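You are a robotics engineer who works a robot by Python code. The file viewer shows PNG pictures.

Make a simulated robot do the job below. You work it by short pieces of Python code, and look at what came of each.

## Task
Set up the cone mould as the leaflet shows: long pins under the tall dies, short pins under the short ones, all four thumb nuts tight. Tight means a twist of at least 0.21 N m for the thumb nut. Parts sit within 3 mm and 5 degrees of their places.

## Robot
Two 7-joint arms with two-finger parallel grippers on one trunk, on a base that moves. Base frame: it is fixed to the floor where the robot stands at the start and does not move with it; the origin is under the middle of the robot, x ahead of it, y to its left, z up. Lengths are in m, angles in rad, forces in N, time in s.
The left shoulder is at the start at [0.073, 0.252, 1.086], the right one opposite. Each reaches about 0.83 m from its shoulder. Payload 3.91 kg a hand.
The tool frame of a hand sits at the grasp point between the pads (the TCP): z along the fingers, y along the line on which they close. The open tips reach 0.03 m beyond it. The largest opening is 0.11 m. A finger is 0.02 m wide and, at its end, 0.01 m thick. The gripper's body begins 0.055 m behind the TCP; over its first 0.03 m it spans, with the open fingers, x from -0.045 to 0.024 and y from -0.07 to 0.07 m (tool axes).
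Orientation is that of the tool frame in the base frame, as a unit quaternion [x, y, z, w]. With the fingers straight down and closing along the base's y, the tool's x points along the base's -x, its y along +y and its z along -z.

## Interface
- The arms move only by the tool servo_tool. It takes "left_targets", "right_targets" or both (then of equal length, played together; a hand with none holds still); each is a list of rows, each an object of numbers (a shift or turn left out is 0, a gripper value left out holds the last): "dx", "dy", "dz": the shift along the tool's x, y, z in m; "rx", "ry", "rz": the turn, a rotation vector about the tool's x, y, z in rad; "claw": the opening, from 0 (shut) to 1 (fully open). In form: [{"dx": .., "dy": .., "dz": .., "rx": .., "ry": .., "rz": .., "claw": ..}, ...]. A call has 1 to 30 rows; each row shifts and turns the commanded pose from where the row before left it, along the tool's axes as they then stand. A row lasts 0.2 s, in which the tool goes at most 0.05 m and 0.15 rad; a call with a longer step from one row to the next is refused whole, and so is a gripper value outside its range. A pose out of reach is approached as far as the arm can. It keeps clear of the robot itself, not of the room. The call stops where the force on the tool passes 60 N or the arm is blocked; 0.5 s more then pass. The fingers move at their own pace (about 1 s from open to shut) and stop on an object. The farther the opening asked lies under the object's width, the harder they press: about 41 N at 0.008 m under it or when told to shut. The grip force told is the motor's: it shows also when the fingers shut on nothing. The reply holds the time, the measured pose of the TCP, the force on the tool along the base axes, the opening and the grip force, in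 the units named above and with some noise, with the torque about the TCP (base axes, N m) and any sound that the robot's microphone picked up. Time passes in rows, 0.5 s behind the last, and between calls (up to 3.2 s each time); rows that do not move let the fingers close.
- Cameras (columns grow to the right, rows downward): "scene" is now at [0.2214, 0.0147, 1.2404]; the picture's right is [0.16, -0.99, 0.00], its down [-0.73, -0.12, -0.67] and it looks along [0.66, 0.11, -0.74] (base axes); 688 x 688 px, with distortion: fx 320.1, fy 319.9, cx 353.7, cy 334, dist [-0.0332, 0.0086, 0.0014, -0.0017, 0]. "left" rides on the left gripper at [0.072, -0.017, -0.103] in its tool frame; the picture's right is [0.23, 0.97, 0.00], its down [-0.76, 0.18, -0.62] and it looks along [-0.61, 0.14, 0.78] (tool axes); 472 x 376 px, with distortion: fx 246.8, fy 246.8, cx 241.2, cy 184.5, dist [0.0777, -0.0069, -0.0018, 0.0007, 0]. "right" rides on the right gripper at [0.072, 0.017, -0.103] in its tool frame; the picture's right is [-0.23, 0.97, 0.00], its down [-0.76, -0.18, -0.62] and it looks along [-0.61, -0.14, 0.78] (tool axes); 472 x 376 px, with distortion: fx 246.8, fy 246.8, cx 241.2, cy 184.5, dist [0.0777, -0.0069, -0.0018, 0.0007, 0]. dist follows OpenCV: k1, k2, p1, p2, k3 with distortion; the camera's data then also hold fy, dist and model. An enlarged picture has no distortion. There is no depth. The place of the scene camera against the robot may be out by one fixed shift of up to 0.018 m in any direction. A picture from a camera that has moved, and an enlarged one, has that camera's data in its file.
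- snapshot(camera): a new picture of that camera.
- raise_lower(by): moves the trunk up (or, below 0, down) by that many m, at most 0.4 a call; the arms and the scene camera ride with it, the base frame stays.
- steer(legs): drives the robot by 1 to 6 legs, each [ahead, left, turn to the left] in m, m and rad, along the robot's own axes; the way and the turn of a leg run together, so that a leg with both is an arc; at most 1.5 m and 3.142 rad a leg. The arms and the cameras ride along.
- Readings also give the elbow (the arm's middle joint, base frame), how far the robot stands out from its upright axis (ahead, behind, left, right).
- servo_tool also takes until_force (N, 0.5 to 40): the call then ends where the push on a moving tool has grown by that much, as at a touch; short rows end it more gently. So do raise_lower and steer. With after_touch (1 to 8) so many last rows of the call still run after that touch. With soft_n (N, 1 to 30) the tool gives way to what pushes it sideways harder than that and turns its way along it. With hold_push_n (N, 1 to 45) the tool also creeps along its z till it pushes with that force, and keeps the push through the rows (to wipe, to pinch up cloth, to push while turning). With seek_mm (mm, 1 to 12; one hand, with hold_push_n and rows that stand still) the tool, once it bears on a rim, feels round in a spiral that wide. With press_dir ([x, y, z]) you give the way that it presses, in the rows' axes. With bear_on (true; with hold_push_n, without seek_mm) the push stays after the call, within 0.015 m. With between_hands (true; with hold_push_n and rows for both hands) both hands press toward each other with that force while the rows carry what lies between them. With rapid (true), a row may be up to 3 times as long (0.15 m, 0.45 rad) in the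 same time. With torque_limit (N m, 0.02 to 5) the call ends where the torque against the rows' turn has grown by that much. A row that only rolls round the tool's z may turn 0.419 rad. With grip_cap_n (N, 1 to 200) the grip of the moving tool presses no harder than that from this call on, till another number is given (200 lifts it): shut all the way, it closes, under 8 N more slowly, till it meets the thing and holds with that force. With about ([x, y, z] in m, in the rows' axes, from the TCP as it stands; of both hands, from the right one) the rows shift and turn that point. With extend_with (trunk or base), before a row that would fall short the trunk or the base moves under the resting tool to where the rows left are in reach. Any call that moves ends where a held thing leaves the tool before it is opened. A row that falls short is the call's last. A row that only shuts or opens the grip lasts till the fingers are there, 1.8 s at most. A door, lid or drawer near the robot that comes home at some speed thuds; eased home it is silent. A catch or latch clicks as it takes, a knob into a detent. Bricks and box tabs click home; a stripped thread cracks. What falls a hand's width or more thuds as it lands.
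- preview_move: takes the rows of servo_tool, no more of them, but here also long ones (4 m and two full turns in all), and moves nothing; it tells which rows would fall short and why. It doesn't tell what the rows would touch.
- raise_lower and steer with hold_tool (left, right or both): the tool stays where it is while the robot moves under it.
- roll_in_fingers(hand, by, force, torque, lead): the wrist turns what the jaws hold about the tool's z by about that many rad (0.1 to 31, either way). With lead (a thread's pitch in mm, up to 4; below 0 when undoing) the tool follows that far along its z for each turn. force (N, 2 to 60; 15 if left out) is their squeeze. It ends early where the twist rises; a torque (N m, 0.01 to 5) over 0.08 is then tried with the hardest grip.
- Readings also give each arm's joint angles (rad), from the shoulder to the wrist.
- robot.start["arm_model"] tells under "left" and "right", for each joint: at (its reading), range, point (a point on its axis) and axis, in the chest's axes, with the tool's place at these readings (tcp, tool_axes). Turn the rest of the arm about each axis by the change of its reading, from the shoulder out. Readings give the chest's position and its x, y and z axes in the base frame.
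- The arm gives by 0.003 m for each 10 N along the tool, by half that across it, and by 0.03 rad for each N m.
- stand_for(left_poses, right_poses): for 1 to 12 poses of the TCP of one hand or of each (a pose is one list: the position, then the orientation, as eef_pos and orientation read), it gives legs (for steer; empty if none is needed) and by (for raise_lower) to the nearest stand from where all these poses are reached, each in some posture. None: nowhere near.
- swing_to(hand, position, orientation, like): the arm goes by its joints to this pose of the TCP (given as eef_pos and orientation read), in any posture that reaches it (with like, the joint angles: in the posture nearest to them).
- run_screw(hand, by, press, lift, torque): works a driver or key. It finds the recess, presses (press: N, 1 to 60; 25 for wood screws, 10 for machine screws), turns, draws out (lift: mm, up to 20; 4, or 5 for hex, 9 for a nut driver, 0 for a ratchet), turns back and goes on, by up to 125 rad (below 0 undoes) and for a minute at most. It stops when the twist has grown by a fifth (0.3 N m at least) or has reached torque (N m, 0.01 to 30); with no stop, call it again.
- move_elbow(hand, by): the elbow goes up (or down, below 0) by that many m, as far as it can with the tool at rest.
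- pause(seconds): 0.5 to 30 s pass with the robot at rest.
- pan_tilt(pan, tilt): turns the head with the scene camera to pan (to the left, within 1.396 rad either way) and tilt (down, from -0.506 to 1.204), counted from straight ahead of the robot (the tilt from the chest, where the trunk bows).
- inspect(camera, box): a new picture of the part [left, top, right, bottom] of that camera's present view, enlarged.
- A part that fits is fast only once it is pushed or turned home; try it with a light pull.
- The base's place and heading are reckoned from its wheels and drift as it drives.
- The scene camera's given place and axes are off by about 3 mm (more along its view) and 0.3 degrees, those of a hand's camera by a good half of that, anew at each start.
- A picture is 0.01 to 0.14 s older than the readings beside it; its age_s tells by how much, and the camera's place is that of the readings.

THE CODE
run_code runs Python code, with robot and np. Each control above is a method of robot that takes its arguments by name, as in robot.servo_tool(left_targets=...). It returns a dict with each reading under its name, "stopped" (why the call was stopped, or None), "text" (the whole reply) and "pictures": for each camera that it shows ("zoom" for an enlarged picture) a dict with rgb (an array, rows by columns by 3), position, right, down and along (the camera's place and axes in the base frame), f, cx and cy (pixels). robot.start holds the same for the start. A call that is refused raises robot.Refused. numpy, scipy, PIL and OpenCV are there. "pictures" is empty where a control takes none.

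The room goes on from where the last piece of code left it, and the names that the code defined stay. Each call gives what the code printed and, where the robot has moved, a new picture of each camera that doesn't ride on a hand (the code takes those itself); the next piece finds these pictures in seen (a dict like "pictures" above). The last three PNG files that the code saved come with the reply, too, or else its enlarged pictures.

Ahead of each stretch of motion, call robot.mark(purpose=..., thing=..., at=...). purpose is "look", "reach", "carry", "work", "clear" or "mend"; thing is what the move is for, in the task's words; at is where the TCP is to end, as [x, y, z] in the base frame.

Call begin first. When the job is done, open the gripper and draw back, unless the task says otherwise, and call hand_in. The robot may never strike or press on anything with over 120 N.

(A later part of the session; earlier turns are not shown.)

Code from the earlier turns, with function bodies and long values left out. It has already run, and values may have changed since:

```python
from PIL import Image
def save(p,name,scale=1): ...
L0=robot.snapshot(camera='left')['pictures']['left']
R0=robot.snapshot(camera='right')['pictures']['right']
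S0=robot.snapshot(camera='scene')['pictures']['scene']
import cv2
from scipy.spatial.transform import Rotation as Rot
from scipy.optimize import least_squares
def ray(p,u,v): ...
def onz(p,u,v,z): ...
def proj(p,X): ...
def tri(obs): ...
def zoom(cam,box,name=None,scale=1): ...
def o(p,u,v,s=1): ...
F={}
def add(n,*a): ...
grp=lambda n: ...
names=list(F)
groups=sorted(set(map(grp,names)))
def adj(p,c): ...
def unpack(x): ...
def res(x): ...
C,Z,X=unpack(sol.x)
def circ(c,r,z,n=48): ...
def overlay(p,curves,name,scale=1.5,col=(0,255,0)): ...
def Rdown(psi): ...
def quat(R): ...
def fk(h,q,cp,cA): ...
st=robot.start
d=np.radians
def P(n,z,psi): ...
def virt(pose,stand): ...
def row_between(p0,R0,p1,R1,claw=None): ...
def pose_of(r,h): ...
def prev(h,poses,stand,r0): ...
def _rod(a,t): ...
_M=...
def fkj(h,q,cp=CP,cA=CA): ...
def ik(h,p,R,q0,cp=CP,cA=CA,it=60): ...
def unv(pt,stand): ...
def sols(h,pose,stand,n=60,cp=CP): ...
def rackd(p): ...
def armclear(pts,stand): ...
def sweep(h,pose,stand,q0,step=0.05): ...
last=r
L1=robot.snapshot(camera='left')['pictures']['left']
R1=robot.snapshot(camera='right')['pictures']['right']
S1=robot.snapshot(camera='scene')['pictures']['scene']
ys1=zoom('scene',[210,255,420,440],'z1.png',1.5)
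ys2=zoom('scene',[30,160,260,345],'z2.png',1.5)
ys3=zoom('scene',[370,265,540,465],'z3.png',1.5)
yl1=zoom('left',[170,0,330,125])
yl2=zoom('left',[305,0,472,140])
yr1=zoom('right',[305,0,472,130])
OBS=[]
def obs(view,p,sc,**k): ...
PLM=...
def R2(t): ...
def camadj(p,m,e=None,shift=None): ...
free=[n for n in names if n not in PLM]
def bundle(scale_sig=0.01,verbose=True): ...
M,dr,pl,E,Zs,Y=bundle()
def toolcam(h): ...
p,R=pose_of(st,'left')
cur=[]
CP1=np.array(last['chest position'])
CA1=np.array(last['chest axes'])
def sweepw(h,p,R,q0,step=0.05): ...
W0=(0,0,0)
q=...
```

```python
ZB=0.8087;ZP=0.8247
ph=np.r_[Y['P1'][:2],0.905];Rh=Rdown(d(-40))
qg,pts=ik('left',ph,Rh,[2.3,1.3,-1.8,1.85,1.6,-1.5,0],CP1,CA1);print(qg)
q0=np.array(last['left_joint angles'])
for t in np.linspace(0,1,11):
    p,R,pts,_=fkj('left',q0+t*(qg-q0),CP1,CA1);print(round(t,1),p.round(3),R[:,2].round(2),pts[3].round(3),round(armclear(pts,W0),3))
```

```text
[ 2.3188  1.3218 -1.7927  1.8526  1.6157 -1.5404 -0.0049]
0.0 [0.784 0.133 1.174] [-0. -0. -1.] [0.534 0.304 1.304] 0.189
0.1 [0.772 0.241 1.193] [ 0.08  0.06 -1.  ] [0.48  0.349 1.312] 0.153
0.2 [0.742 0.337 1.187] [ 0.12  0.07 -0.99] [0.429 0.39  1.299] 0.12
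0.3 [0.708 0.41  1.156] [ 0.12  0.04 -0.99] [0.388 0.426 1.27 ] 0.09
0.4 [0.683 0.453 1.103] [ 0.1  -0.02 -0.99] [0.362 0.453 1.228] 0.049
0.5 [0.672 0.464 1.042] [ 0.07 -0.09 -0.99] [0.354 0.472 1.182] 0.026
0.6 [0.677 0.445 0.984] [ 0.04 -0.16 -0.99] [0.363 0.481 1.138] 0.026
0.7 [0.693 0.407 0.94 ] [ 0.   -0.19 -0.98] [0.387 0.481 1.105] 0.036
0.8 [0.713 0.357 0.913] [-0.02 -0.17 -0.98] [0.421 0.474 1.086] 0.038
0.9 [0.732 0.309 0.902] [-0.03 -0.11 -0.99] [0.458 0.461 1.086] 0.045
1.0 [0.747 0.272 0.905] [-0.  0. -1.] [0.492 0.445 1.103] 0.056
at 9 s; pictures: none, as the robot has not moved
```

```python
ph=np.r_[Y['P1'][:2],0.925]
for psi in(-40,-20):
  sw=sweepw('left',ph,Rdown(d(psi)),qg)
  for qg_,_p in sw[::6]:
    T=[fkj('left',q0+t*(qg_-q0),CP1,CA1) for t in np.linspace(0,1,21)]
    Pp=np.array([t[0] for t in T])
    print(psi,qg_.round(2),'maxy %.3f minz %.3f clear %.3f hand %.3f'%(Pp[:,1].max(),Pp[:,2].min(),min(armclear(t[2],W0) for t in T),rackd(Pp).min()))
```

```text
-40 [ 2.94  1.2  -2.51  1.85  1.8  -1.36 -0.04] maxy 0.468 minz 0.902 clear 0.005 hand 0.137
-40 [ 2.78  1.26 -2.29  1.85  1.74 -1.45 -0.02] maxy 0.469 minz 0.908 clear 0.008 hand 0.134
-40 [ 2.6   1.3  -2.07  1.85  1.69 -1.52 -0.01] maxy 0.468 minz 0.914 clear 0.015 hand 0.136
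-40 [ 2.42  1.32 -1.85  1.85  1.65 -1.57 -0.01] maxy 0.462 minz 0.918 clear 0.021 hand 0.141
-40 [ 2.23  1.32 -1.62  1.85  1.62 -1.62 -0.  ] maxy 0.457 minz 0.922 clear 0.029 hand 0.148
-40 [ 2.03  1.32 -1.4   1.85  1.58 -1.67 -0.  ] maxy 0.450 minz 0.924 clear 0.035 hand 0.157
-40 [ 1.85  1.31 -1.18  1.85  1.54 -1.73 -0.  ] maxy 0.442 minz 0.925 clear 0.037 hand 0.166
-40 [ 1.66  1.28 -0.95  1.85  1.5  -1.79 -0.01] maxy 0.435 minz 0.925 clear 0.038 hand 0.175
-40 [ 1.49  1.23 -0.73  1.85  1.45 -1.86 -0.01] maxy 0.428 minz 0.925 clear 0.038 hand 0.182
-40 [ 1.34  1.16 -0.51  1.85  1.37 -1.96 -0.03] maxy 0.425 minz 0.925 clear 0.038 hand 0.186
-20 [ 2.94  1.2  -2.52  1.85  1.8  -1.36  0.31] maxy 0.468 minz 0.902 clear 0.005 hand 0.137
-20 [ 2.78  1.26 -2.3   1.85  1.74 -1.45  0.33] maxy 0.469 minz 0.908 clear 0.008 hand 0.134
-20 [ 2.6   1.3  -2.07  1.85  1.69 -1.52  0.34] maxy 0.468 minz 0.914 clear 0.015 hand 0.136
-20 [ 2.42  1.32 -1.85  1.85  1.65 -1.57  0.34] maxy 0.463 minz 0.918 clear 0.021 hand 0.141
-20 [ 2.23  1.32 -1.62  1.85  1.62 -1.62  0.35] maxy 0.457 minz 0.922 clear 0.029 hand 0.148
-20 [ 2.04  1.32 -1.4   1.85  1.58 -1.67  0.35] maxy 0.450 minz 0.924 clear 0.035 hand 0.157
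-20 [ 1.85  1.31 -1.18  1.85  1.54 -1.73  0.35] maxy 0.442 minz 0.925 clear 0.037 hand 0.166
-20 [ 1.66  1.28 -0.95  1.85  1.5  -1.79  0.34] maxy 0.435 minz 0.925 clear 0.038 hand 0.175
-20 [ 1.49  1.23 -0.73  1.85  1.45 -1.86  0.34] maxy 0.428 minz 0.925 clear 0.038 hand 0.182
-20 [ 1.34  1.16 -0.52  1.85  1.37 -1.96  0.32] maxy 0.425 minz 0.925 clear 0.038 hand 0.186
at 9 s; pictures: none, as the robot has not moved
```

```python
def brief(r,h):
    p,R=pose_of(r,h)
    print(h,'t',r['time_s'],'p',p,'yaw %.1f'%np.degrees(np.arctan2(-R[1,0],-R[0,0])),'z',R[:,2].round(3),'F',r[h+'_contact_force'],'T',r[h+'_torque'],'w',r[h+'_gripper_width'],'g',r[h+'_finger_force'],'\n   q',r[h+'_joint angles'],'elb',r[h+'_elbow'],'chest',r['chest position'],'stop',r['stopped'])
    known=('time_s','left_','right_','trunk travel','robot x','stands out','chest ','head pan','stops so far')
    for l in r['text'].split('\n'):
        if not l.startswith(known): print('   >>',l)
Rh=Rdown(d(-40))
qg,_p=ik('left',ph,Rh,[1.85,1.31,-1.18,1.85,1.54,-1.73,0],CP1,CA1)
robot.mark(purpose='reach',thing='long pin',at=[*map(float,Y['P1'][:2]),ZB+0.04])
r=robot.swing_to(hand='left',position=ph.tolist(),orientation=quat(Rh),like=qg.tolist());last=r;brief(r,'left')
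def look(h,Xc,half=0.03,name=None,scale=2):
    p=robot.snapshot(camera=h)['pictures'][h]
    uv=proj(p,Xc);dist=(np.array(Xc)-p['position'])@p['along'];w=half/dist*p['f']
    H,Wd=p['rgb'].shape[:2];hh=w*H/Wd
    x0=np.clip(uv[0]-w,0,Wd-2*w);y0=np.clip(uv[1]-hh,0,H-2*hh)
    z=zoom(h,[x0,y0,x0+2*w,y0+2*hh],name,scale);return z,p
z,p=look('left',np.r_[Y['P1'][:2],0.83],0.04)
def pinmodel(c,zb,L):
    return [circ(c,.007,zb),circ(c,.007,zb+.02),circ(c,.0015,zb+L)]
overlay(z,pinmodel(Y['P1'],ZB,.044),'z1.png',2);save(p,'l.png',2)
```

```text
left t 13.5 p [0.747  0.2716 0.9248] yaw -39.9 z [-0.002  0.001 -1.   ] F [-1.0, 0.2, 0.3] T [0.01, -0.01, 0.05] w 0.1097 g 0.0 
   q [1.772, 1.3, -1.093, 1.852, 1.529, -1.745, 0.0] elb [0.4981, 0.4416, 1.0641] chest [0.273, -0.0939, 1.0984] stop None
at 14 s; pictures: scene, z1.png, l.png
```

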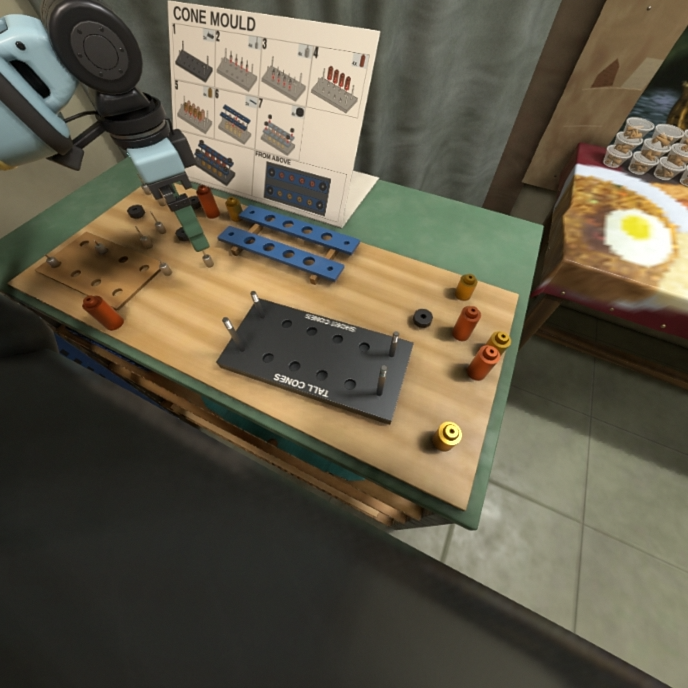

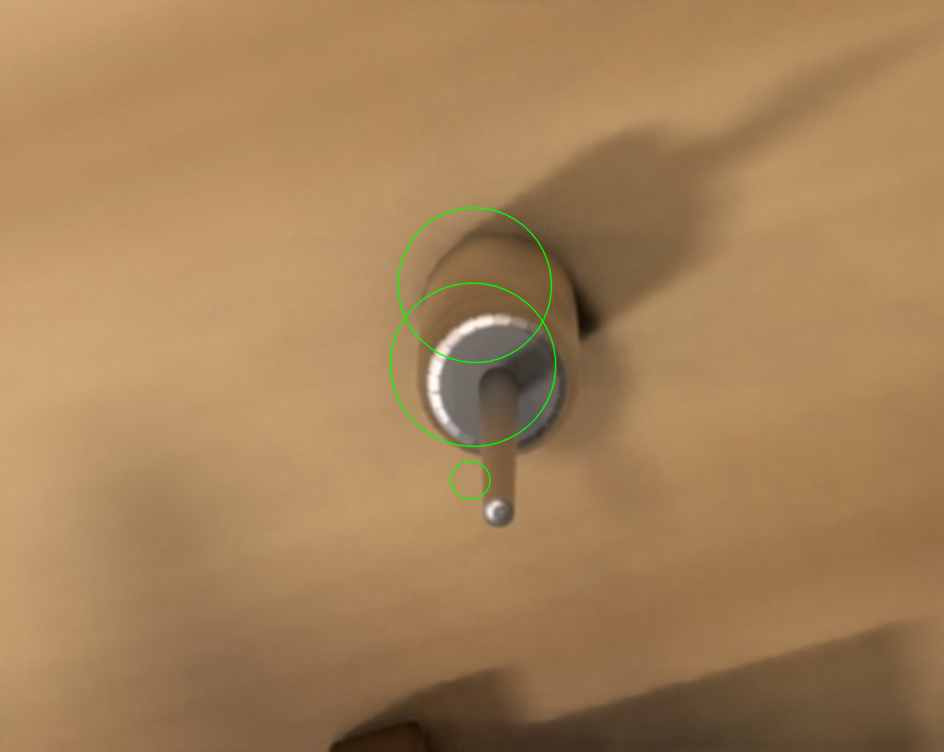

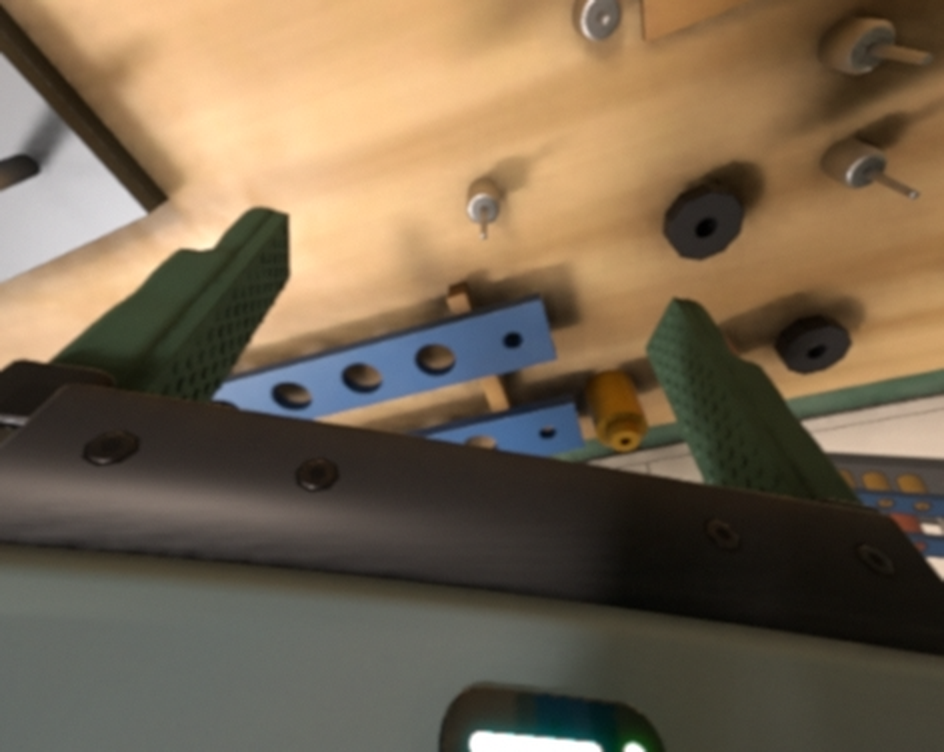

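```python
from scipy.ndimage import map_coordinates, gaussian_filter
from scipy.optimize import minimize
def grads(p,s=1.5):
    im=np.log(p['rgb'].astype(float)+12)
    return [gaussian_filter(im,(s,s,0),order=(0,1,0)),gaussian_filter(im,(s,s,0),order=(1,0,0))]
def score(G,uv,nrm):
    t=0
    for c in range(3):
        gx=map_coordinates(G[0][...,c],[uv[...,1],uv[...,0]],order=1,cval=0);gy=map_coordinates(G[1][...,c],[uv[...,1],uv[...,0]],order=1,cval=0)
        t=t+(gx*nrm[...,0]+gy*nrm[...,1])**2
    return (t**0.25).mean(-1)
def curves2d(p,curves):
    U=[];N=[]
    for c in curves:
        uv=proj(p,c);t=np.gradient(uv,axis=0);t/=np.linalg.norm(t,axis=1,keepdims=True)+1e-9;U.append(uv);N.append(np.c_[-t[:,1],t[:,0]])
    return np.vstack(U),np.vstack(N)
def fit2d(p,curves,rad,G=None):
    G=G or grads(p);uv,n=curves2d(p,curves);a=np.arange(-rad,rad+.1,1.5);g=np.stack(np.meshgrid(a,a),-1).reshape(-1,1,2)
    s=score(G,uv[None]+g,n[None]);b=g[s.argmax(),0]
    rr=minimize(lambda x:-score(G,uv+x,n),b,method='Nelder-Mead',options=dict(xatol=.02,fatol=1e-7,initial_simplex=b+np.array([[0,0],[1,0],[0,1.]])))
    return rr.x,-rr.fun
def featcurves(n,c):
    k=n[0]
    if k in'Pp': return [circ(c,.0013,c[2]-.0005)]
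    if k in'Dd': return [circ(c,.0028,c[2]),circ(c,.0072,c[2])]
    if k=='N': return [circ(c,.0042,c[2])]
    if k=='B': return [circ(c,.005,c[2])]
    if k in'TS': return [circ(c,.0076,c[2])]
    if k=='k': return [circ(c,.008,c[2])]
    if k in'uv': return [circ(c,.003,c[2])]
def measure(h,ns,view=None,half=0.018,rad=.004,name='m.png',Yd=None):
    Yd=Yd or Y;tiles=[];out={}
    p0=robot.snapshot(camera={'l':'left','r':'right','s':'scene'}[h[0]])['pictures'];p0=list(p0.values())[0]
    for n in ns:
        c=Yd[n];pa=camadj(p0,M[h[0]]);uv=proj(pa,c);dist=(c-pa['position'])@pa['along'];H,Wd=p0['rgb'].shape[:2]
        if not(4<uv[0]<Wd-4 and 4<uv[1]<H-4): print(n,'out of view');continue
        w=max(half/dist*p0['f'],Wd/12.);hh=w*H/Wd
        x0=np.clip(uv[0]-w,0,Wd-2*w);y0=np.clip(uv[1]-hh,0,H-2*hh)
        z=zoom(h,[x0,y0,x0+2*w,y0+2*hh]);za=camadj(z,M[h[0]]);cv=featcurves(n,c);px=z['f']/dist
        off,sc=fit2d(za,cv,rad*px);uc=proj(za,c)+off;out[n]=(z,*uc)
        print(n,'off mm',((onz(za,*uc,c[2])-c)[:2]*1000).round(2),'score %.3f'%sc)
        im=cv2.resize(z['rgb'],None,fx=2,fy=2,interpolation=cv2.INTER_CUBIC);im=(255*(im/255.)**.7).astype(np.uint8)
        for cc in cv:
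            for q in (proj(za,cc)+off+.5)[::3]*2-.5: cv2.circle(im,tuple(np.round(q*16).astype(int)),14,(0,255,0),-1,cv2.LINE_AA,4)
        s=int(half*px*2*.8);T=cv2.getRectSubPix(im,(2*s,2*s),tuple(map(float,(uc+.5)*2-.5)));T=cv2.resize(T,(250,250),interpolation=cv2.INTER_AREA)
        cv2.putText(T,n,(4,18),0,.6,(255,255,0),2);tiles.append(T)
    k=min(4,len(tiles))
    while len(tiles)%k: tiles.append(np.zeros_like(tiles[0]))
    Image.fromarray(np.vstack([np.hstack(tiles[i:i+k]) for i in range(0,len(tiles),k)])).save(name)
    return out
mm=measure('left',['P1','P2','P3','p1','N1','N2','d1','B1L','B2L'],rad=.005)
zf1=zoom('left',[95,90,175,154],'z1.png',1.5);zf2=zoom('left',[300,135,380,199],'z2.png',1.5)
```

```text
P1 off mm [2.88 0.97] score 0.341
P2 off mm [3.02 3.42] score 0.326
P3 off mm [3.54 3.29] score 0.362
p1 off mm [2.1  2.21] score 0.282
N1 off mm [2.86 1.94] score 0.519
N2 off mm [4.02 2.27] score 0.562
d1 off mm [4.04 1.39] score 0.524
B1L off mm [3.17 0.65] score 0.605
B2L off mm [3.77 0.58] score 0.554
at 14 s; pictures: m.png, z1.png, z2.png
```

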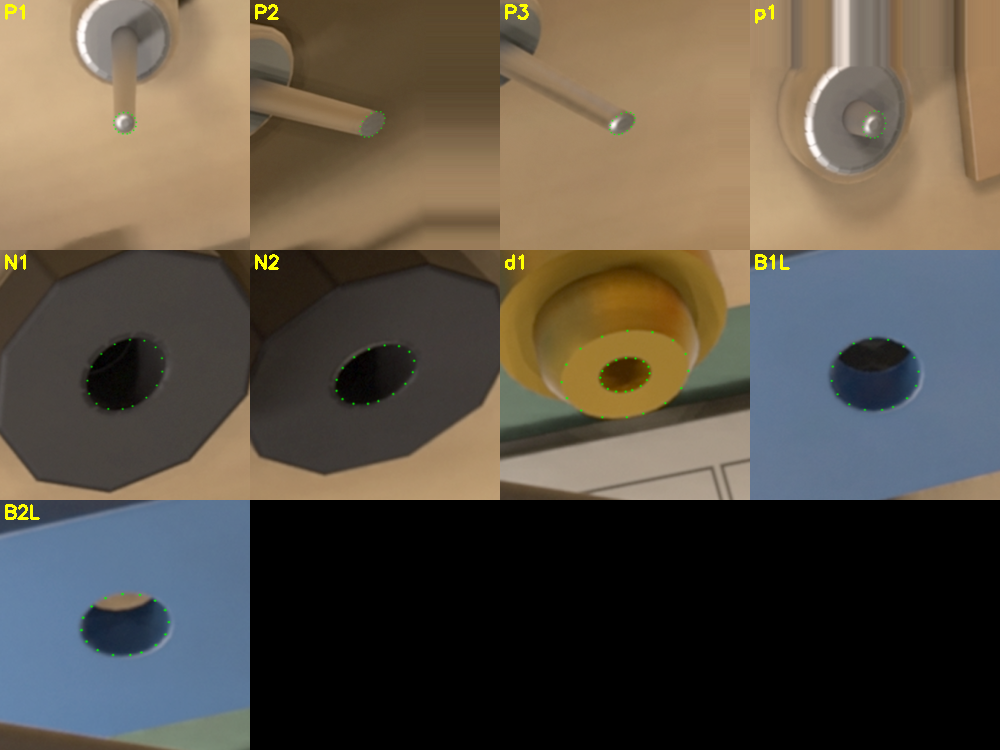

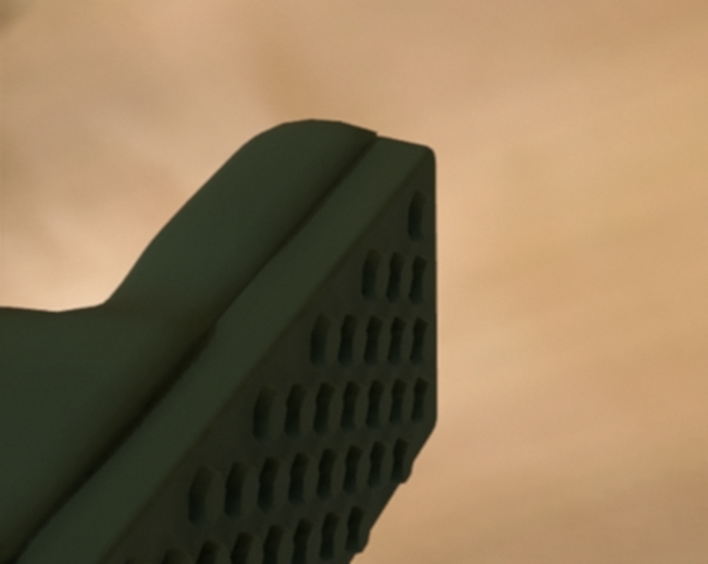

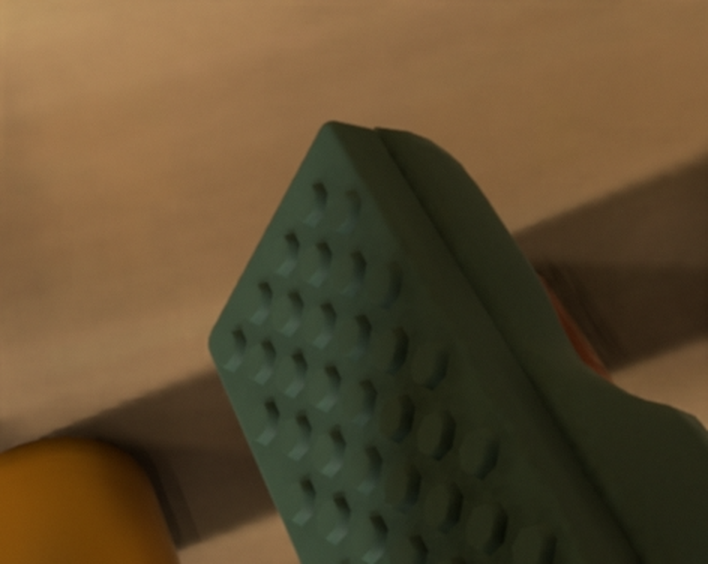

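```python
for n,(z,u,v) in mm.items(): OBS.append(('l2','l',n,z,u,v))
zf3=zoom('right',[105,135,185,199],'z1.png',1.5);zf4=zoom('right',[310,90,390,154],'z2.png',1.5)
for h,pic in(('left',zf1),('right',zf3)):
    p,R=pose_of(last,h);print(R.T@(pic['position']-p),R.T@pic['right'],R.T@pic['down'],R.T@pic['along'])
rs=[robot.snapshot(camera='left') for _ in range(4)]
for r_ in rs: print(r_.keys(),r_['pictures']['left']['position'],r_['pictures']['left']['along'])
```

```text
[ 0.0719 -0.0148 -0.1027] [0.2272 0.9738 0.0008] [-0.7618  0.1782 -0.6228] [-0.6066  0.1408  0.7825]
[ 0.073   0.0163 -0.1026] [-0.2262  0.9741  0.0002] [-0.7625 -0.177  -0.6223] [-0.6061 -0.1408  0.7828]
dict_keys(['stopped', 'text', 'taken', 'pictures']) [0.6825 0.3063 1.0276] [ 0.5543 -0.2803 -0.7837]
dict_keys(['stopped', 'text', 'taken', 'pictures']) [0.6825 0.3063 1.0276] [ 0.5543 -0.2803 -0.7837]
dict_keys(['stopped', 'text', 'taken', 'pictures']) [0.6825 0.3063 1.0276] [ 0.5543 -0.2803 -0.7837]
dict_keys(['stopped', 'text', 'taken', 'pictures']) [0.6825 0.3063 1.0276] [ 0.5543 -0.2803 -0.7837]
at 14 s; pictures: z1.png, z2.png
```

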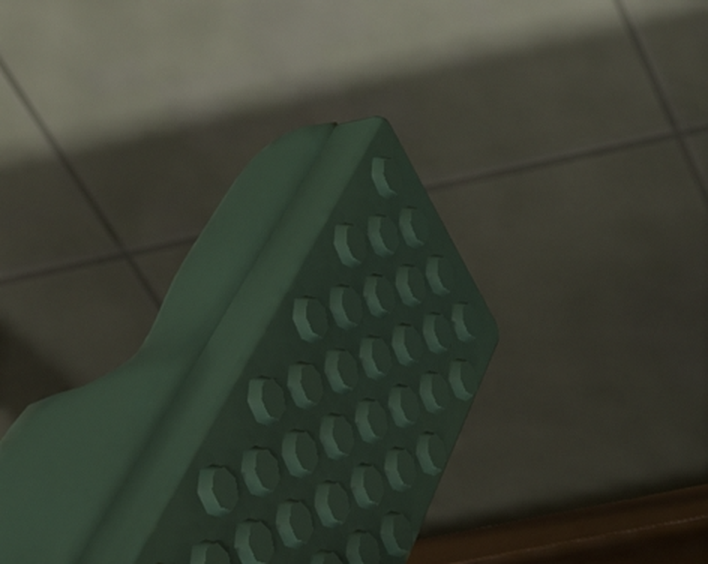

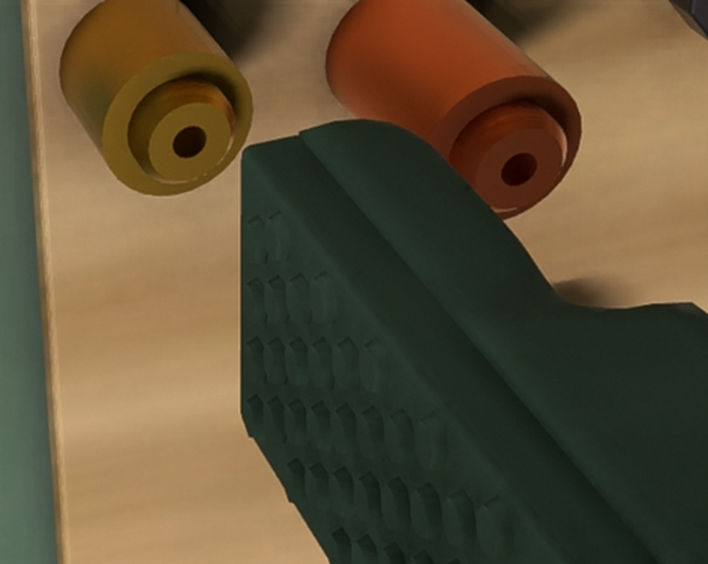

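```python
turnL=dict(left_eef_pos=[0.7849, 0.1321, 1.1745],left_orientation=[0.085, 0.996, -0.001, 0.0],right_eef_pos=[0.582, -0.3154, 1.1325],right_orientation=[0.085, 0.996, 0.0, 0.0])
for h,rd,pic in(('left',st,L0),('left',turnL,L1),('left',last,zf1),('right',st,R0),('right',turnL,R1),('right',last,zf3)):
    p,R=pose_of(rd,h);print(h,p,pic['position'],R.T@(pic['position']-p),R.T@pic['along'],R.T@pic['right'])
print(last['text']);print(rs[0]['taken'],rs[0]['text'])
print(repr(last['left_eef_pos']),repr(last['left_orientation']))
for h in('left','right'):
    for rd in (st,last): print(h,fkj(h,rd[h+'_joint angles'],np.array(rd['chest position']),np.array(rd['chest axes']))[0],rd[h+'_eef_pos'])
print(S1['position'],seen['scene']['position'])
```

```text
left [0.524  0.3098 1.1734] [0.4514 0.2924 1.2742] [ 0.0724 -0.0176 -0.1009] [-0.6048  0.143   0.7834] [ 0.2271  0.9738 -0.0024]
left [0.7849 0.1321 1.1745] [0.7117 0.13   1.2755] [ 0.0718 -0.0147 -0.101 ] [-0.6058  0.145   0.7822] [ 0.2299  0.9732 -0.0023]
left [0.747  0.2716 0.9248] [0.6825 0.3063 1.0276] [ 0.0719 -0.0148 -0.1027] [-0.6066  0.1408  0.7825] [0.2272 0.9738 0.0008]
right [ 0.3992 -0.1676  1.1327] [ 0.3264 -0.1506  1.2352] [ 0.0728  0.0172 -0.1025] [-0.6074 -0.1439  0.7814] [-0.2268  0.9739  0.0031]
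right [ 0.582  -0.3154  1.1325] [ 0.5128 -0.287   1.2351] [ 0.073   0.0163 -0.1026] [-0.6065 -0.1405  0.7826] [-0.2257  0.9742  0.0001]
right [ 0.5821 -0.3158  1.1323] [ 0.5129 -0.2874  1.2349] [ 0.073   0.0163 -0.1026] [-0.6061 -0.1408  0.7828] [-0.2262  0.9741  0.0002]
time_s: 13.5
left_eef_pos: [0.747, 0.2716, 0.9248]
left_orientation: [0.341, 0.94, 0.0, -0.001]
left_contact_force: [-1.0, 0.2, 0.3]
left_torque: [0.01, -0.01, 0.05]
left_gripper_width: 0.1097
left_finger_force: 0.0
left_joint angles: [1.772, 1.3, -1.093, 1.852, 1.529, -1.745, 0.0]
left_elbow: [0.4981, 0.4416, 1.0641]
right_eef_pos: [0.5821, -0.3158, 1.1323]
right_orientation: [0.085, 0.996, 0.0, 0.0]
right_contact_force: [-0.4, 0.3, 0.6]
right_torque: [-0.03, 0.02, 0.01]
right_gripper_width: 0.1102
right_finger_force: 0.1
right_joint angles: [2.396, 0.66, -1.157, 1.946, -1.098, 2.011, -1.696]
right_elbow: [0.4799, -0.57, 1.1781]
trunk travel left (down, up): [-0.35, 0.164]
robot x, y, heading: [0.2177, -0.0842, -0.168]
stands out: [0.513, 0.306, 0.636, 0.507]
chest position: [0.273, -0.0939, 1.0984]
chest axes: [[0.848, -0.1449, -0.5098], [0.1685, 0.9857, 0.0], [0.5025, -0.0859, 0.8603]]
head pan, tilt: [0.45, 1.0]
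stops so far: 1
 taken
[0.747, 0.2716, 0.9248] [0.341, 0.94, 0.0, -0.001]
left [0.5231 0.309  1.1731] [0.524, 0.3098, 1.1734]
left [0.7478 0.2705 0.9253] [0.747, 0.2716, 0.9248]
right [ 0.3983 -0.168   1.1325] [0.3992, -0.1676, 1.1327]
right [ 0.5827 -0.3172  1.1327] [0.5821, -0.3158, 1.1323]
[ 0.4239 -0.0837  1.2268] [ 0.4236 -0.0841  1.2284]
at 14 s; pictures: none, as the robot has not moved
```

```python
def _orth(B):
    U,_,Vt=np.linalg.svd(B);return U@Vt
NOM={'l':(np.array([.072,-.017,-.103]),_orth(np.array([[.2271,.9738,0],[-.7621,.1777,-.6227],[-.6064,.1414,.7825]]).T)),
     'r':(np.array([.072,.017,-.103]),_orth(np.array([[-.2271,.9738,0],[-.7621,-.1777,-.6227],[-.6064,-.1414,.7825]]).T))}
HN={'l':'left','r':'right'}
def tie(pic,rd,c):
    if c=='s' or pic.get('tied'): return pic
    p,R=pose_of(rd,HN[c]);t,B=NOM[c]
    Rc=np.array([pic['right'],pic['down'],pic['along']]).T@B.T;R=_orth(R+Rc)
    pic['given']=np.array(pic['position']);pic['position']=p+R@t;pic['right'],pic['down'],pic['along']=(R@B).T;pic['tied']=True;pic['tool']=(p,R);return pic
for vw,c,n,p,u,v in OBS: tie(p,{'0':st,'1':turnL,'2':last}[vw[1]],c)
def intool(pic,c):
    q=dict(pic);t,B=NOM[c];q['position']=t;q['right'],q['down'],q['along']=B.T;return q
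FT=[('l',o(intool(zf1,'l'),435,147,1.5),1,-1),('l',o(intool(zf1,'l'),437,426,1.5),-1,-1),('l',o(intool(zf2,'l'),329,120,1.5),1,1),('l',o(intool(zf2,'l'),207,344,1.5),-1,1),
    ('r',o(intool(zf3,'r'),384,115,1.5),1,-1),('r',o(intool(zf3,'r'),501,337,1.5),-1,-1),('r',o(intool(zf4,'r'),242,147,1.5),1,1),('r',o(intool(zf4,'r'),240,420,1.5),-1,1)]
def bundle(scale_sig=0.003,verbose=True):
    views=sorted({b[0] for b in OBS});fr=[n for n in free if any(b[2]==n for b in OBS)]
    def unp(x):
        M={c:x[6*k:6*k+6] for k,c in enumerate('slr')};i=18
        dr=x[i:i+3];pl=x[i+3:i+7];ft=x[i+7:i+10];i+=10
        E={v:x[i+6*k:i+6*k+6] for k,v in enumerate(views)};i+=6*len(views)
        Zs=dict(zip(groups,x[i:i+len(groups)]));i+=len(groups)
        xy=x[i:].reshape(-1,2);Y={n:np.r_[xy[k],Zs[grp(n)]] for k,n in enumerate(fr)}
        for n,a in PLM.items(): Y[n]=np.r_[pl[:2]+R2(pl[2])@np.array(a)*pl[3],Zs[grp(n)]]
        return M,dr,pl,ft,E,Zs,Y
    def res(x):
        M,dr,pl,ft,E,Zs,Y=unp(x);r=[];cache={}
        for vw,c,n,p,u,v in OBS:
            if id(p) not in cache: cache[id(p)]=camadj(p,M[c],E[vw])
            Xn=Y[n]
            if vw[1:]=='0': Xn=np.r_[R2(dr[2])@Xn[:2]+dr[:2],Xn[2]]
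            r+=list((proj(cache[id(p)],Xn)-[u,v])/p['f']/(0.0005 if c=='s' else 0.001))
        for c,(p,u,v),sx,sy in FT:
            r+=list((proj(camadj(p,M[c]),np.array([sx*ft[0],sy*ft[1],ft[2]]))-[u,v])/p['f']/0.001)
        r+=list(M['s']/np.r_[[.01]*3,[.004]*3])+list(M['l']/np.r_[[.0015]*3,[.003]*3])+list(M['r']/np.r_[[.0015]*3,[.003]*3])
        for vw in views: r+=list(E[vw]/(np.r_[[.003]*3,[.002]*3] if vw=='s0' else np.r_[[.0007]*3,[.0015]*3]))
        r+=list(dr/[.01,.01,.02])+[(pl[3]-1)/scale_sig,(ft[2]-.03)/.0005]
        return np.array(r)
    x0=np.r_[np.zeros(21),[.6277,.029,-.052,1],[.009,.055,.03],np.zeros(6*len(views)),[Z[g] for g in groups],np.array([X[n][:2] for n in fr]).ravel()]
    s=least_squares(res,x0,x_scale=1e-3,loss='soft_l1',f_scale=2);out=unp(s.x)
    if verbose:
        print('rms',np.sqrt(np.mean(s.fun**2)),np.abs(s.fun).max(),OBS[np.abs(s.fun[:2*len(OBS)]).argmax()//2][:3],'finger res',s.fun[2*len(OBS):2*len(OBS)+16].round(1));print(*out[:5],{k:round(float(v),4) for k,v in out[5].items()},sep='\n')
    return out
Yold=Y
M,dr,pl,ft,E,Zs,Y=bundle()
for n in ['P1','P2','P3','P4','p1','p4','T0','T3','d2']: print(n,Y[n],(Y[n]-Yold[n]).round(4))
```

```text
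rms 0.53852365768396 3.2216171792726893 ('l0', 'l', 'cNL') finger res [ 0.1  0.1 -0.1  0.4 -0.3 -0.4  0.1 -0.  -0.3  0.3 -0.  -0.6 -0.2 -0.   0.5  0.1]
{'s': array([-0.0018,  0.0013,  0.0122, -0.0046,  0.0056,  0.0013]), 'l': array([-0.0004, -0.0006,  0.0019,  0.0006, -0.0001, -0.0002]), 'r': array([-0.0001, -0.    , -0.0013, -0.0013, -0.0005,  0.0021])}
[0.0019 0.0009 0.0017]
[ 0.6251  0.0271 -0.0554  1.0007]
[0.0098 0.0559 0.0299]
{'l0': array([-0.0005, -0.0002,  0.0008, -0.0001,  0.0007,  0.0001]), 'l1': array([-0.0001,  0.001 , -0.0005,  0.0006,  0.0009, -0.0007]), 'l2': array([-0.0001, -0.0005, -0.0003, -0.0006, -0.0011,  0.0001]), 'r0': array([ 0.0005,  0.0001,  0.0001,  0.0004, -0.0004, -0.001 ]), 'r1': array([ 0.0001, -0.0003, -0.    , -0.0006, -0.0003,  0.0006]), 's0': array([-0.0007,  0.001 , -0.0015, -0.0009, -0.0002,  0.0001]), 's1': array([ 0.0001, -0.    ,  0.    , -0.0001,  0.0006, -0.0006])}
{'B': 0.8308, 'D': 0.8687, 'N': 0.825, 'P': 0.8544, 'd': 0.8506, 'k': 0.815, 'p': 0.8391, 'pl': 0.8263, 'u': 0.8998, 'v': 0.8817}
P1 [0.7481 0.2702 0.8544] [ 0.0011 -0.0013  0.002 ]
P2 [0.76   0.4042 0.8544] [ 0.0013 -0.0015  0.002 ]
P3 [0.802  0.4031 0.8544] [ 0.0011 -0.0015  0.002 ]
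P4 [0.9019 0.5052 0.8544] [ 0.0012 -0.0019  0.002 ]
p1 [0.7109 0.3309 0.8391] [ 0.0012 -0.0013  0.002 ]
p4 [0.6712 0.5305 0.8391] [ 0.0017 -0.0016  0.002 ]
T0 [0.5984 0.0887 0.8263] [ 0.0009 -0.0006  0.002 ]
T3 [ 0.5918 -0.0312  0.8263] [ 0.0006 -0.0004  0.002 ]
d2 [ 0.5574 -0.1629  0.8506] [ 0.0005 -0.      0.0018]
at 14 s; pictures: none, as the robot has not moved
```

```python
ZB=0.8104;ZP=0.8264
CMD={'left':(ph.copy(),Rh.copy()),'right':pose_of(last,'right')}
def smoothpoly(pts,rad):
    pts=[np.array(p,float) for p in pts];out=[pts[0]]
    for i in range(1,len(pts)-1):
        a,b,c=pts[i-1:i+2];la,lc=np.linalg.norm(a-b),np.linalg.norm(c-b)
        ri=rad[i-1] if isinstance(rad,(list,tuple)) else rad
        ra=min(ri,la*(0.5 if i>1 else 0.8));rc=min(ri,lc*(0.5 if i<len(pts)-2 else 0.8))
        A=b+(a-b)/la*ra;Cc=b+(c-b)/lc*rc
        for t in np.linspace(0,1,20): out.append((1-t)**2*A+2*t*(1-t)*b+t*t*Cc)
    out.append(pts[-1]);out=np.array(out);s=np.r_[0,np.cumsum(np.linalg.norm(np.diff(out,axis=0),axis=1))]
    return out,s
def plan(start,pts,R1=None,rot=(0.,1.),rad=0.04,vmax=0.046,ramp=2.5,nmin=2,rv=None):
    p0,R0=start;poly,s=smoothpoly([p0]+list(pts),rad);Lp=s[-1]
    if rv is None: rv=np.zeros(3) if R1 is None else Rot.from_matrix(R1@R0.T).as_rotvec()
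    for N in range(nmin,80):
        t=np.arange(N)+.5;w=np.minimum(1,np.minimum(t,N-t)/ramp);u=np.cumsum(w)/w.sum()
        f=np.clip((u-rot[0])/(rot[1]-rot[0]),0,1)
        if Lp*np.diff(np.r_[0,u]).max()<=vmax and Lp*u[0]<=vmax/ramp*.6 and np.linalg.norm(rv)*np.diff(np.r_[0,f]).max()<=0.14: break
    return [(np.array([np.interp(ui*Lp,s,poly[:,k]) for k in range(3)]),Rot.from_rotvec(rv*fi).as_matrix()@R0) for ui,fi in zip(u,f)]
def mkrows(h,poses,claws=None):
    p0,R0=CMD[h];rows=[]
    for i,(p,R) in enumerate(poses):
        rows.append(row_between(p0,R0,p,R,(claws or {}).get(i)));p0,R0=p,R
    return rows
def play(h,poses,claws=None,check=True,**kw):
    global last
    rows=mkrows(h,poses,claws);assert len(rows)<=30,len(rows)
    if check:
        pv=robot.preview_move(**{h+'_targets':rows})
        if 'every row is in reach' not in pv['text']: raise RuntimeError(pv['text'])
    r=robot.servo_tool(**{h+'_targets':rows},**kw);last=r;brief(r,h)
    pm,Rm=pose_of(r,h)
    if r['stopped'] or any(k in kw for k in('hold_push_n','soft_n')): CMD[h]=(pm,Rm)
    else:
        CMD[h]=(poses[-1][0].copy(),poses[-1][1].copy());print('   rows',len(rows),'meas-cmd mm',((pm-CMD[h][0])*1000).round(1),'mrad',(Rot.from_matrix(Rm@CMD[h][1].T).as_rotvec()*1000).round(1))
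    return r
def W(w): return w/0.11
def mark(pu,th,at): robot.mark(purpose=pu,thing=th,at=[float(a) for a in at])
g=np.r_[Y['P1'][:2]+[.0002,.0003],ZB+0.040]
ps=plan(CMD['left'],[g],vmax=.025);n=len(ps);ps+=[ps[-1]]*2
mark('reach','long pin',g)
r=play('left',ps,{0:W(.032),n+1:0.0})
zg=float(r['left_eef_pos'][2])
z,p=look('left',np.r_[Y['P1'][:2],0.835],0.03);tie(z,last,'l')
overlay(camadj(z,M['l']),pinmodel(Y['P1'],ZB,.044),'z1.png',2)
```

```text
left t 15.5 p [0.7483 0.2708 0.8501] yaw -39.9 z [-0.002  0.001 -1.   ] F [0.4, -0.1, 0.4] T [-0.04, 0.01, -0.01] w 0.0122 g 40.8 
   q [1.628, 1.295, -1.143, 1.84, 1.442, -1.574, -0.009] elb [0.4929, 0.4408, 1.0445] chest [0.2729, -0.0939, 1.0984] stop None
   >> left joints allow a turn about the tool's z of: [2.967, -2.967]
   rows 8 meas-cmd mm [-0.   0.3 -0.3] mrad [0.7 1.9 2.1]
at 16 s; pictures: scene, z1.png
```

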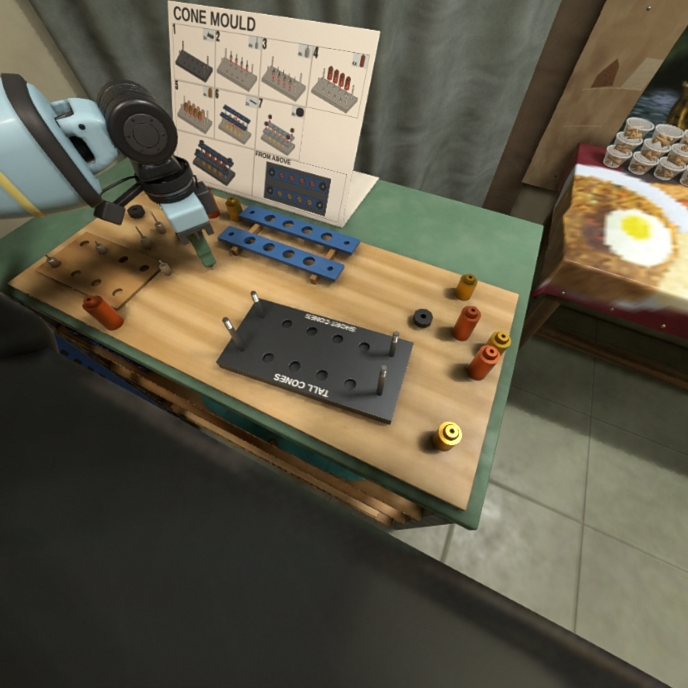

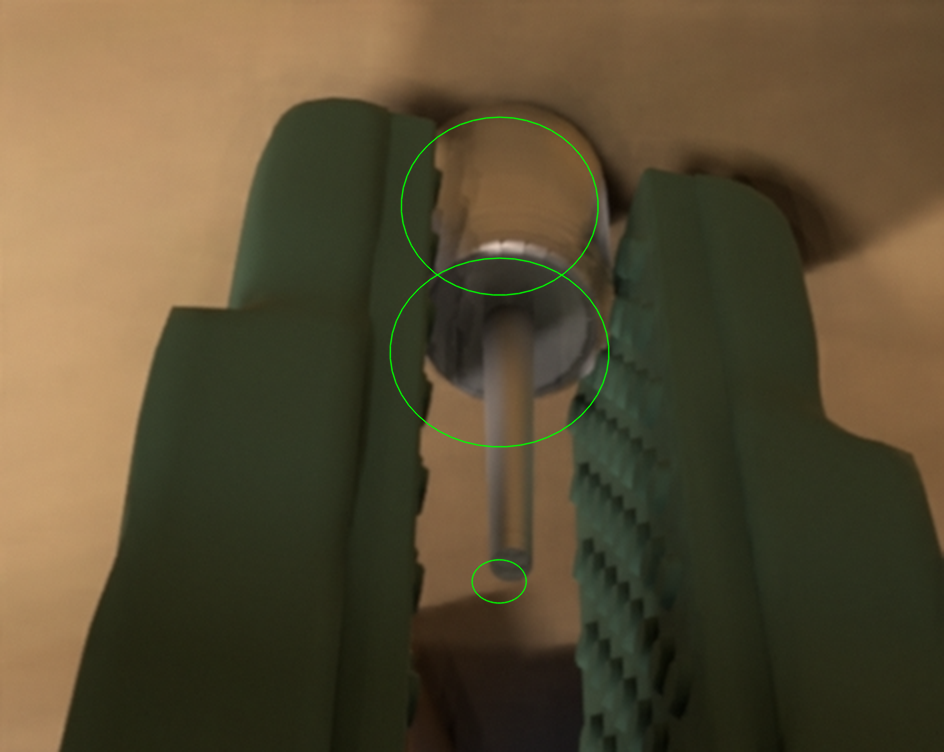

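```python
zt=camadj(intool(z,'l'),M['l']);hb=zg-ZB
print('tip',onz(*o(zt,510,565,2),hb-.044),'apex',onz(*o(zt,512,101,2),hb-.001),onz(*o(zt,580,140,2),hb-.001),onz(*o(zt,450,120,2),hb-.001))
for hh in(.018,.019,.02): print(hh,onz(*o(zt,510,318,2),hb-hh),onz(*o(zt,510,398,2),hb-hh),onz(*o(zt,510,252,2),hb-hh))
sz=zoom('scene',[180,225,240,285],'z1.png')
```

```text
tip [ 0.001  -0.0002 -0.0043] apex [ 0.0083 -0.0017  0.0387] [0.0065 0.0036 0.0387] [ 0.0059 -0.0055  0.0387]
0.018 [ 0.0014 -0.0002  0.0217] [-0.0045  0.0012  0.0217] [ 0.006  -0.0013  0.0217]
0.019 [ 0.0019 -0.0004  0.0207] [-0.0039  0.001   0.0207] [ 0.0065 -0.0015  0.0207]
0.02 [ 0.0025 -0.0005  0.0197] [-0.0033  0.0009  0.0197] [ 0.0071 -0.0016  0.0197]
at 16 s; pictures: z1.png
```

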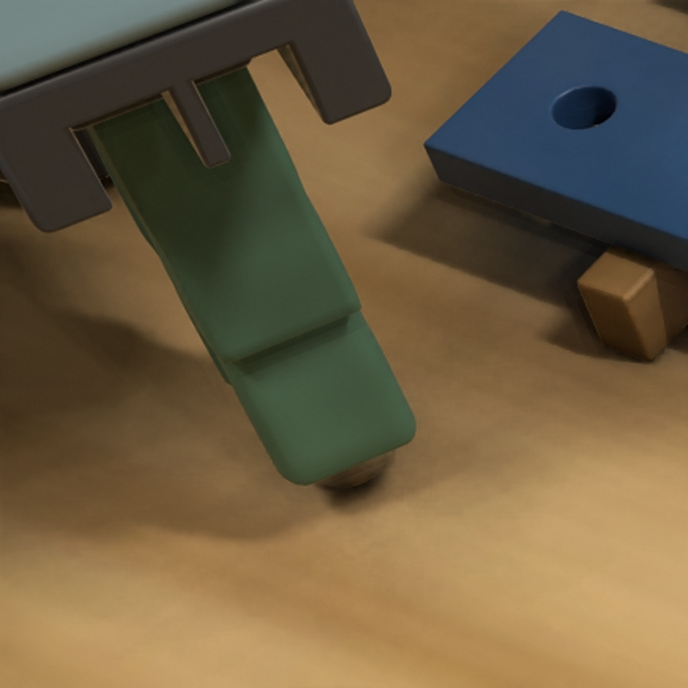

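```python
def lookt(h,Xc,half=0.03):
    z,p=look(h,Xc,half);tie(z,last,h[0]);return camadj(z,M[h[0]])
def measure(h,ns,half=0.016,rad=.003,name='m.png',Yd=None,curvef=None):
    Yd=Yd or Y;tiles=[];out={};c_=h[0]
    p0=tie(robot.snapshot(camera=h)['pictures'][h],last,c_)
    for n in ns:
        c=Yd[n];pa=camadj(p0,M[c_]);uv=proj(pa,c);dist=(c-pa['position'])@pa['along'];H,Wd=p0['rgb'].shape[:2]
        if not(4<uv[0]<Wd-4 and 4<uv[1]<H-4): print(n,'out of view');continue
        w=max(half/dist*p0['f'],Wd/12.);hh=w*H/Wd
        x0=np.clip(uv[0]-w,0,Wd-2*w);y0=np.clip(uv[1]-hh,0,H-2*hh)
        z=tie(zoom(h,[x0,y0,x0+2*w,y0+2*hh]),last,c_);za=camadj(z,M[c_]);cv=(curvef or featcurves)(n,c);px=z['f']/dist
        off,sc=fit2d(za,cv,rad*px);uc=proj(za,c)+off;pos=onz(za,*uc,c[2]);out[n]=dict(z=z,uv=uc,pos=pos,sc=sc)
        print(n,'off mm',((pos-c)[:2]*1000).round(2),'score %.3f'%sc)
        im=cv2.resize(z['rgb'],None,fx=2,fy=2,interpolation=cv2.INTER_CUBIC);im=(255*(im/255.)**.7).astype(np.uint8)
        for cc in cv:
            for q in (proj(za,cc)+off+.5)[::3]*2-.5: cv2.circle(im,tuple(np.round(q*16).astype(int)),16,(0,255,0),-1,cv2.LINE_AA,4)
        s=int(half*px*2*.8);T=cv2.getRectSubPix(im,(2*s,2*s),tuple(map(float,(uc+.5)*2-.5)));T=cv2.resize(T,(240,240),interpolation=cv2.INTER_AREA)
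        cv2.putText(T,n,(4,18),0,.6,(255,255,0),2);tiles.append(T)
    k=min(4,len(tiles))
    while len(tiles)%k: tiles.append(np.zeros_like(tiles[0]))
    if name: Image.fromarray(np.vstack([np.hstack(tiles[i:i+k]) for i in range(0,len(tiles),k)])).save(name)
    return out
held=np.array([.0014,-.0002,hb])   # bottom centre in the tool frame
def tcp_for(pt,R): return np.array(pt)-R@held
Rp=Rdown(d(-70));hov=tcp_for(np.r_[Y['T0'][:2],ZP+.014],Rp);p0=CMD['left'][0]
ps=plan(CMD['left'],[np.r_[p0[:2],.96],np.r_[hov[:2],.96],hov],Rp,rot=(.15,.8))
mark('carry','long pin',tcp_for(np.r_[Y['T0'][:2],ZP-.008],Rp))
r=play('left',ps)
mm=measure('left',['T0','T1','T2','T3','S0','S1','S2','S3'])
za=lookt('left',np.r_[Y['T0'][:2],ZP+.015],.035);p,R=za['tool'];b=p+R@held
overlay(za,[circ(Y['T0'],.0076,ZP),circ(Y['T0'],.0076,ZP-.008),circ(b,.0068,b[2]+.001),circ(b,.0012,b[2]+.044)],'z1.png',2)
```

```text
left t 18.1 p [0.5984 0.0862 0.8812] yaw -70.0 z [ 0.002 -0.001 -1.   ] F [0.1, 0.1, -0.3] T [0.0, -0.01, 0.05] w 0.0122 g 40.6 
   q [1.712, 1.037, -1.199, 2.449, 1.466, -1.737, 0.312] elb [0.56, 0.391, 1.0223] chest [0.2722, -0.0938, 1.0963] stop None
   >> left joints allow a turn about the tool's z of: [3.316, -2.618]
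   rows 11 meas-cmd mm [-0.7 -1.3  1.1] mrad [-1.1 -1.6 -0.9]
T0 off mm [ 0.73 -1.19] score 0.439
T1 off mm [-1.43 -0.94] score 0.166
T2 off mm [ 0.5  -1.86] score 0.479
T3 off mm [-0.27 -5.17] score 0.136
S0 off mm [ 1.19 -1.47] score 0.528
S1 off mm [-0.46 -4.6 ] score 0.148
S2 off mm [ 0.7  -1.81] score 0.209
S3 off mm [ 4.46 -2.54] score 0.063
at 18 s; pictures: scene, m.png, z1.png
```

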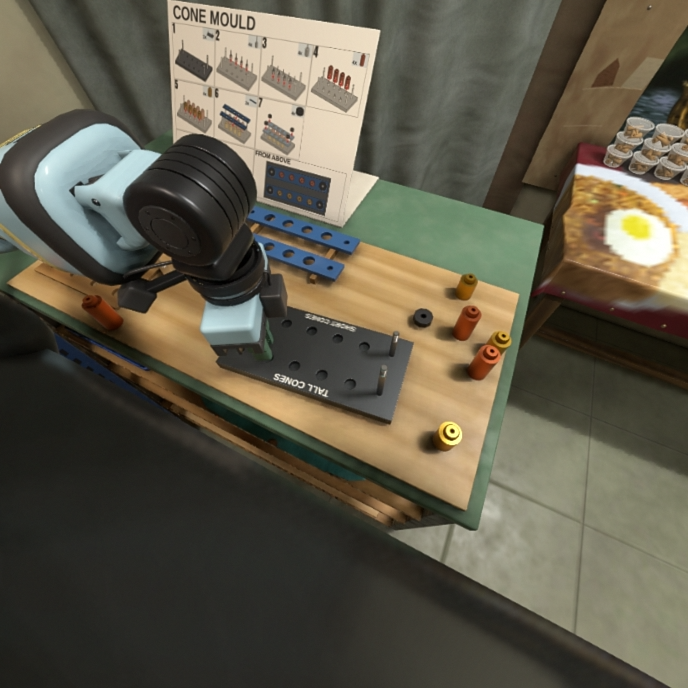

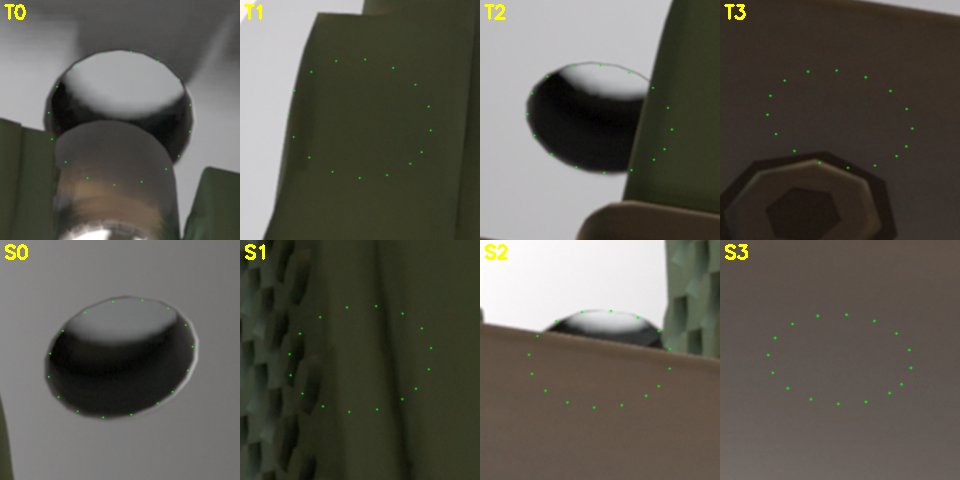

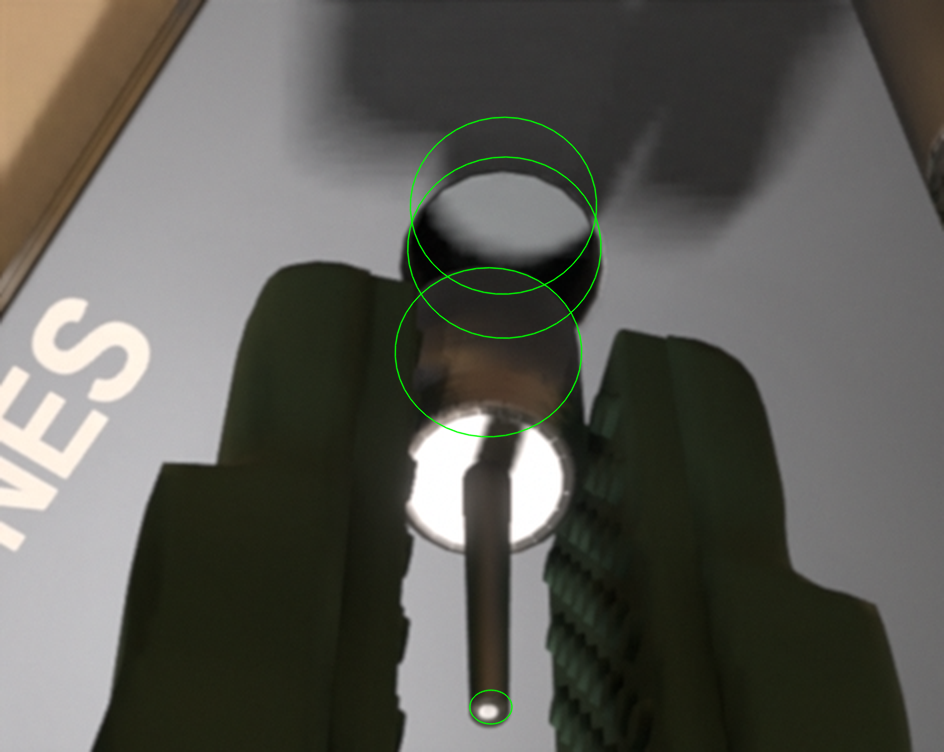

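```python
def lower(h,dxy,zs,force=5,**kw):
    p0,R0=CMD[h];ps=[]
    for i,dz in enumerate(zs): ps.append((p0+np.r_[np.array(dxy)*min(1,(i+1)/2 if i else .7),-dz],R0))
    return play(h,ps,until_force=force,**kw)
p,R=pose_of(last,'left');b=p+R@held
tgt=Y['T0'][:2]+np.array([.0008,-.0012]);print(b,tgt-b[:2])
r=lower('left',tgt-b[:2],[.004,.008,.011,.0135,.016,.018,.020,.0215,.023,.024,.025])
p,R=pose_of(last,'left');b=p+R@held;print('bottom',b,b[2]-ZP)
za=lookt('left',np.r_[Y['T0'][:2],ZP+.01],.03)
overlay(za,[circ(tgt,.00775,ZP),circ(b,.0012,b[2]+.044)],'z1.png',2)
```

```text
[0.5978 0.0874 0.8415] [0.0014 0.0001]
left t 19.8 p [0.6    0.0885 0.8668] yaw -70.0 z [ 0.002 -0.001 -1.   ] F [-1.0, 0.6, -0.2] T [0.02, 0.01, 0.02] w 0.0122 g 40.6 
   q [1.682, 1.04, -1.216, 2.442, 1.421, -1.717, 0.3] elb [0.5558, 0.3899, 1.0156] chest [0.2721, -0.0938, 1.0963] stop stopped in row 6 (left hand): the force on the tool changed by as much as was asked; the commanded pose now lies on the row's line, as far along as the tool got
   >> left joints allow a turn about the tool's z of: [3.316, -2.618]
   >> stopped in row 6 (left hand): the force on the tool changed by as much as was asked; the commanded pose now lies on the row's line, as far along as the tool got
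bottom [0.5994 0.0897 0.8271] 0.0006975571813908621
at 20 s; pictures: scene, z1.png
```

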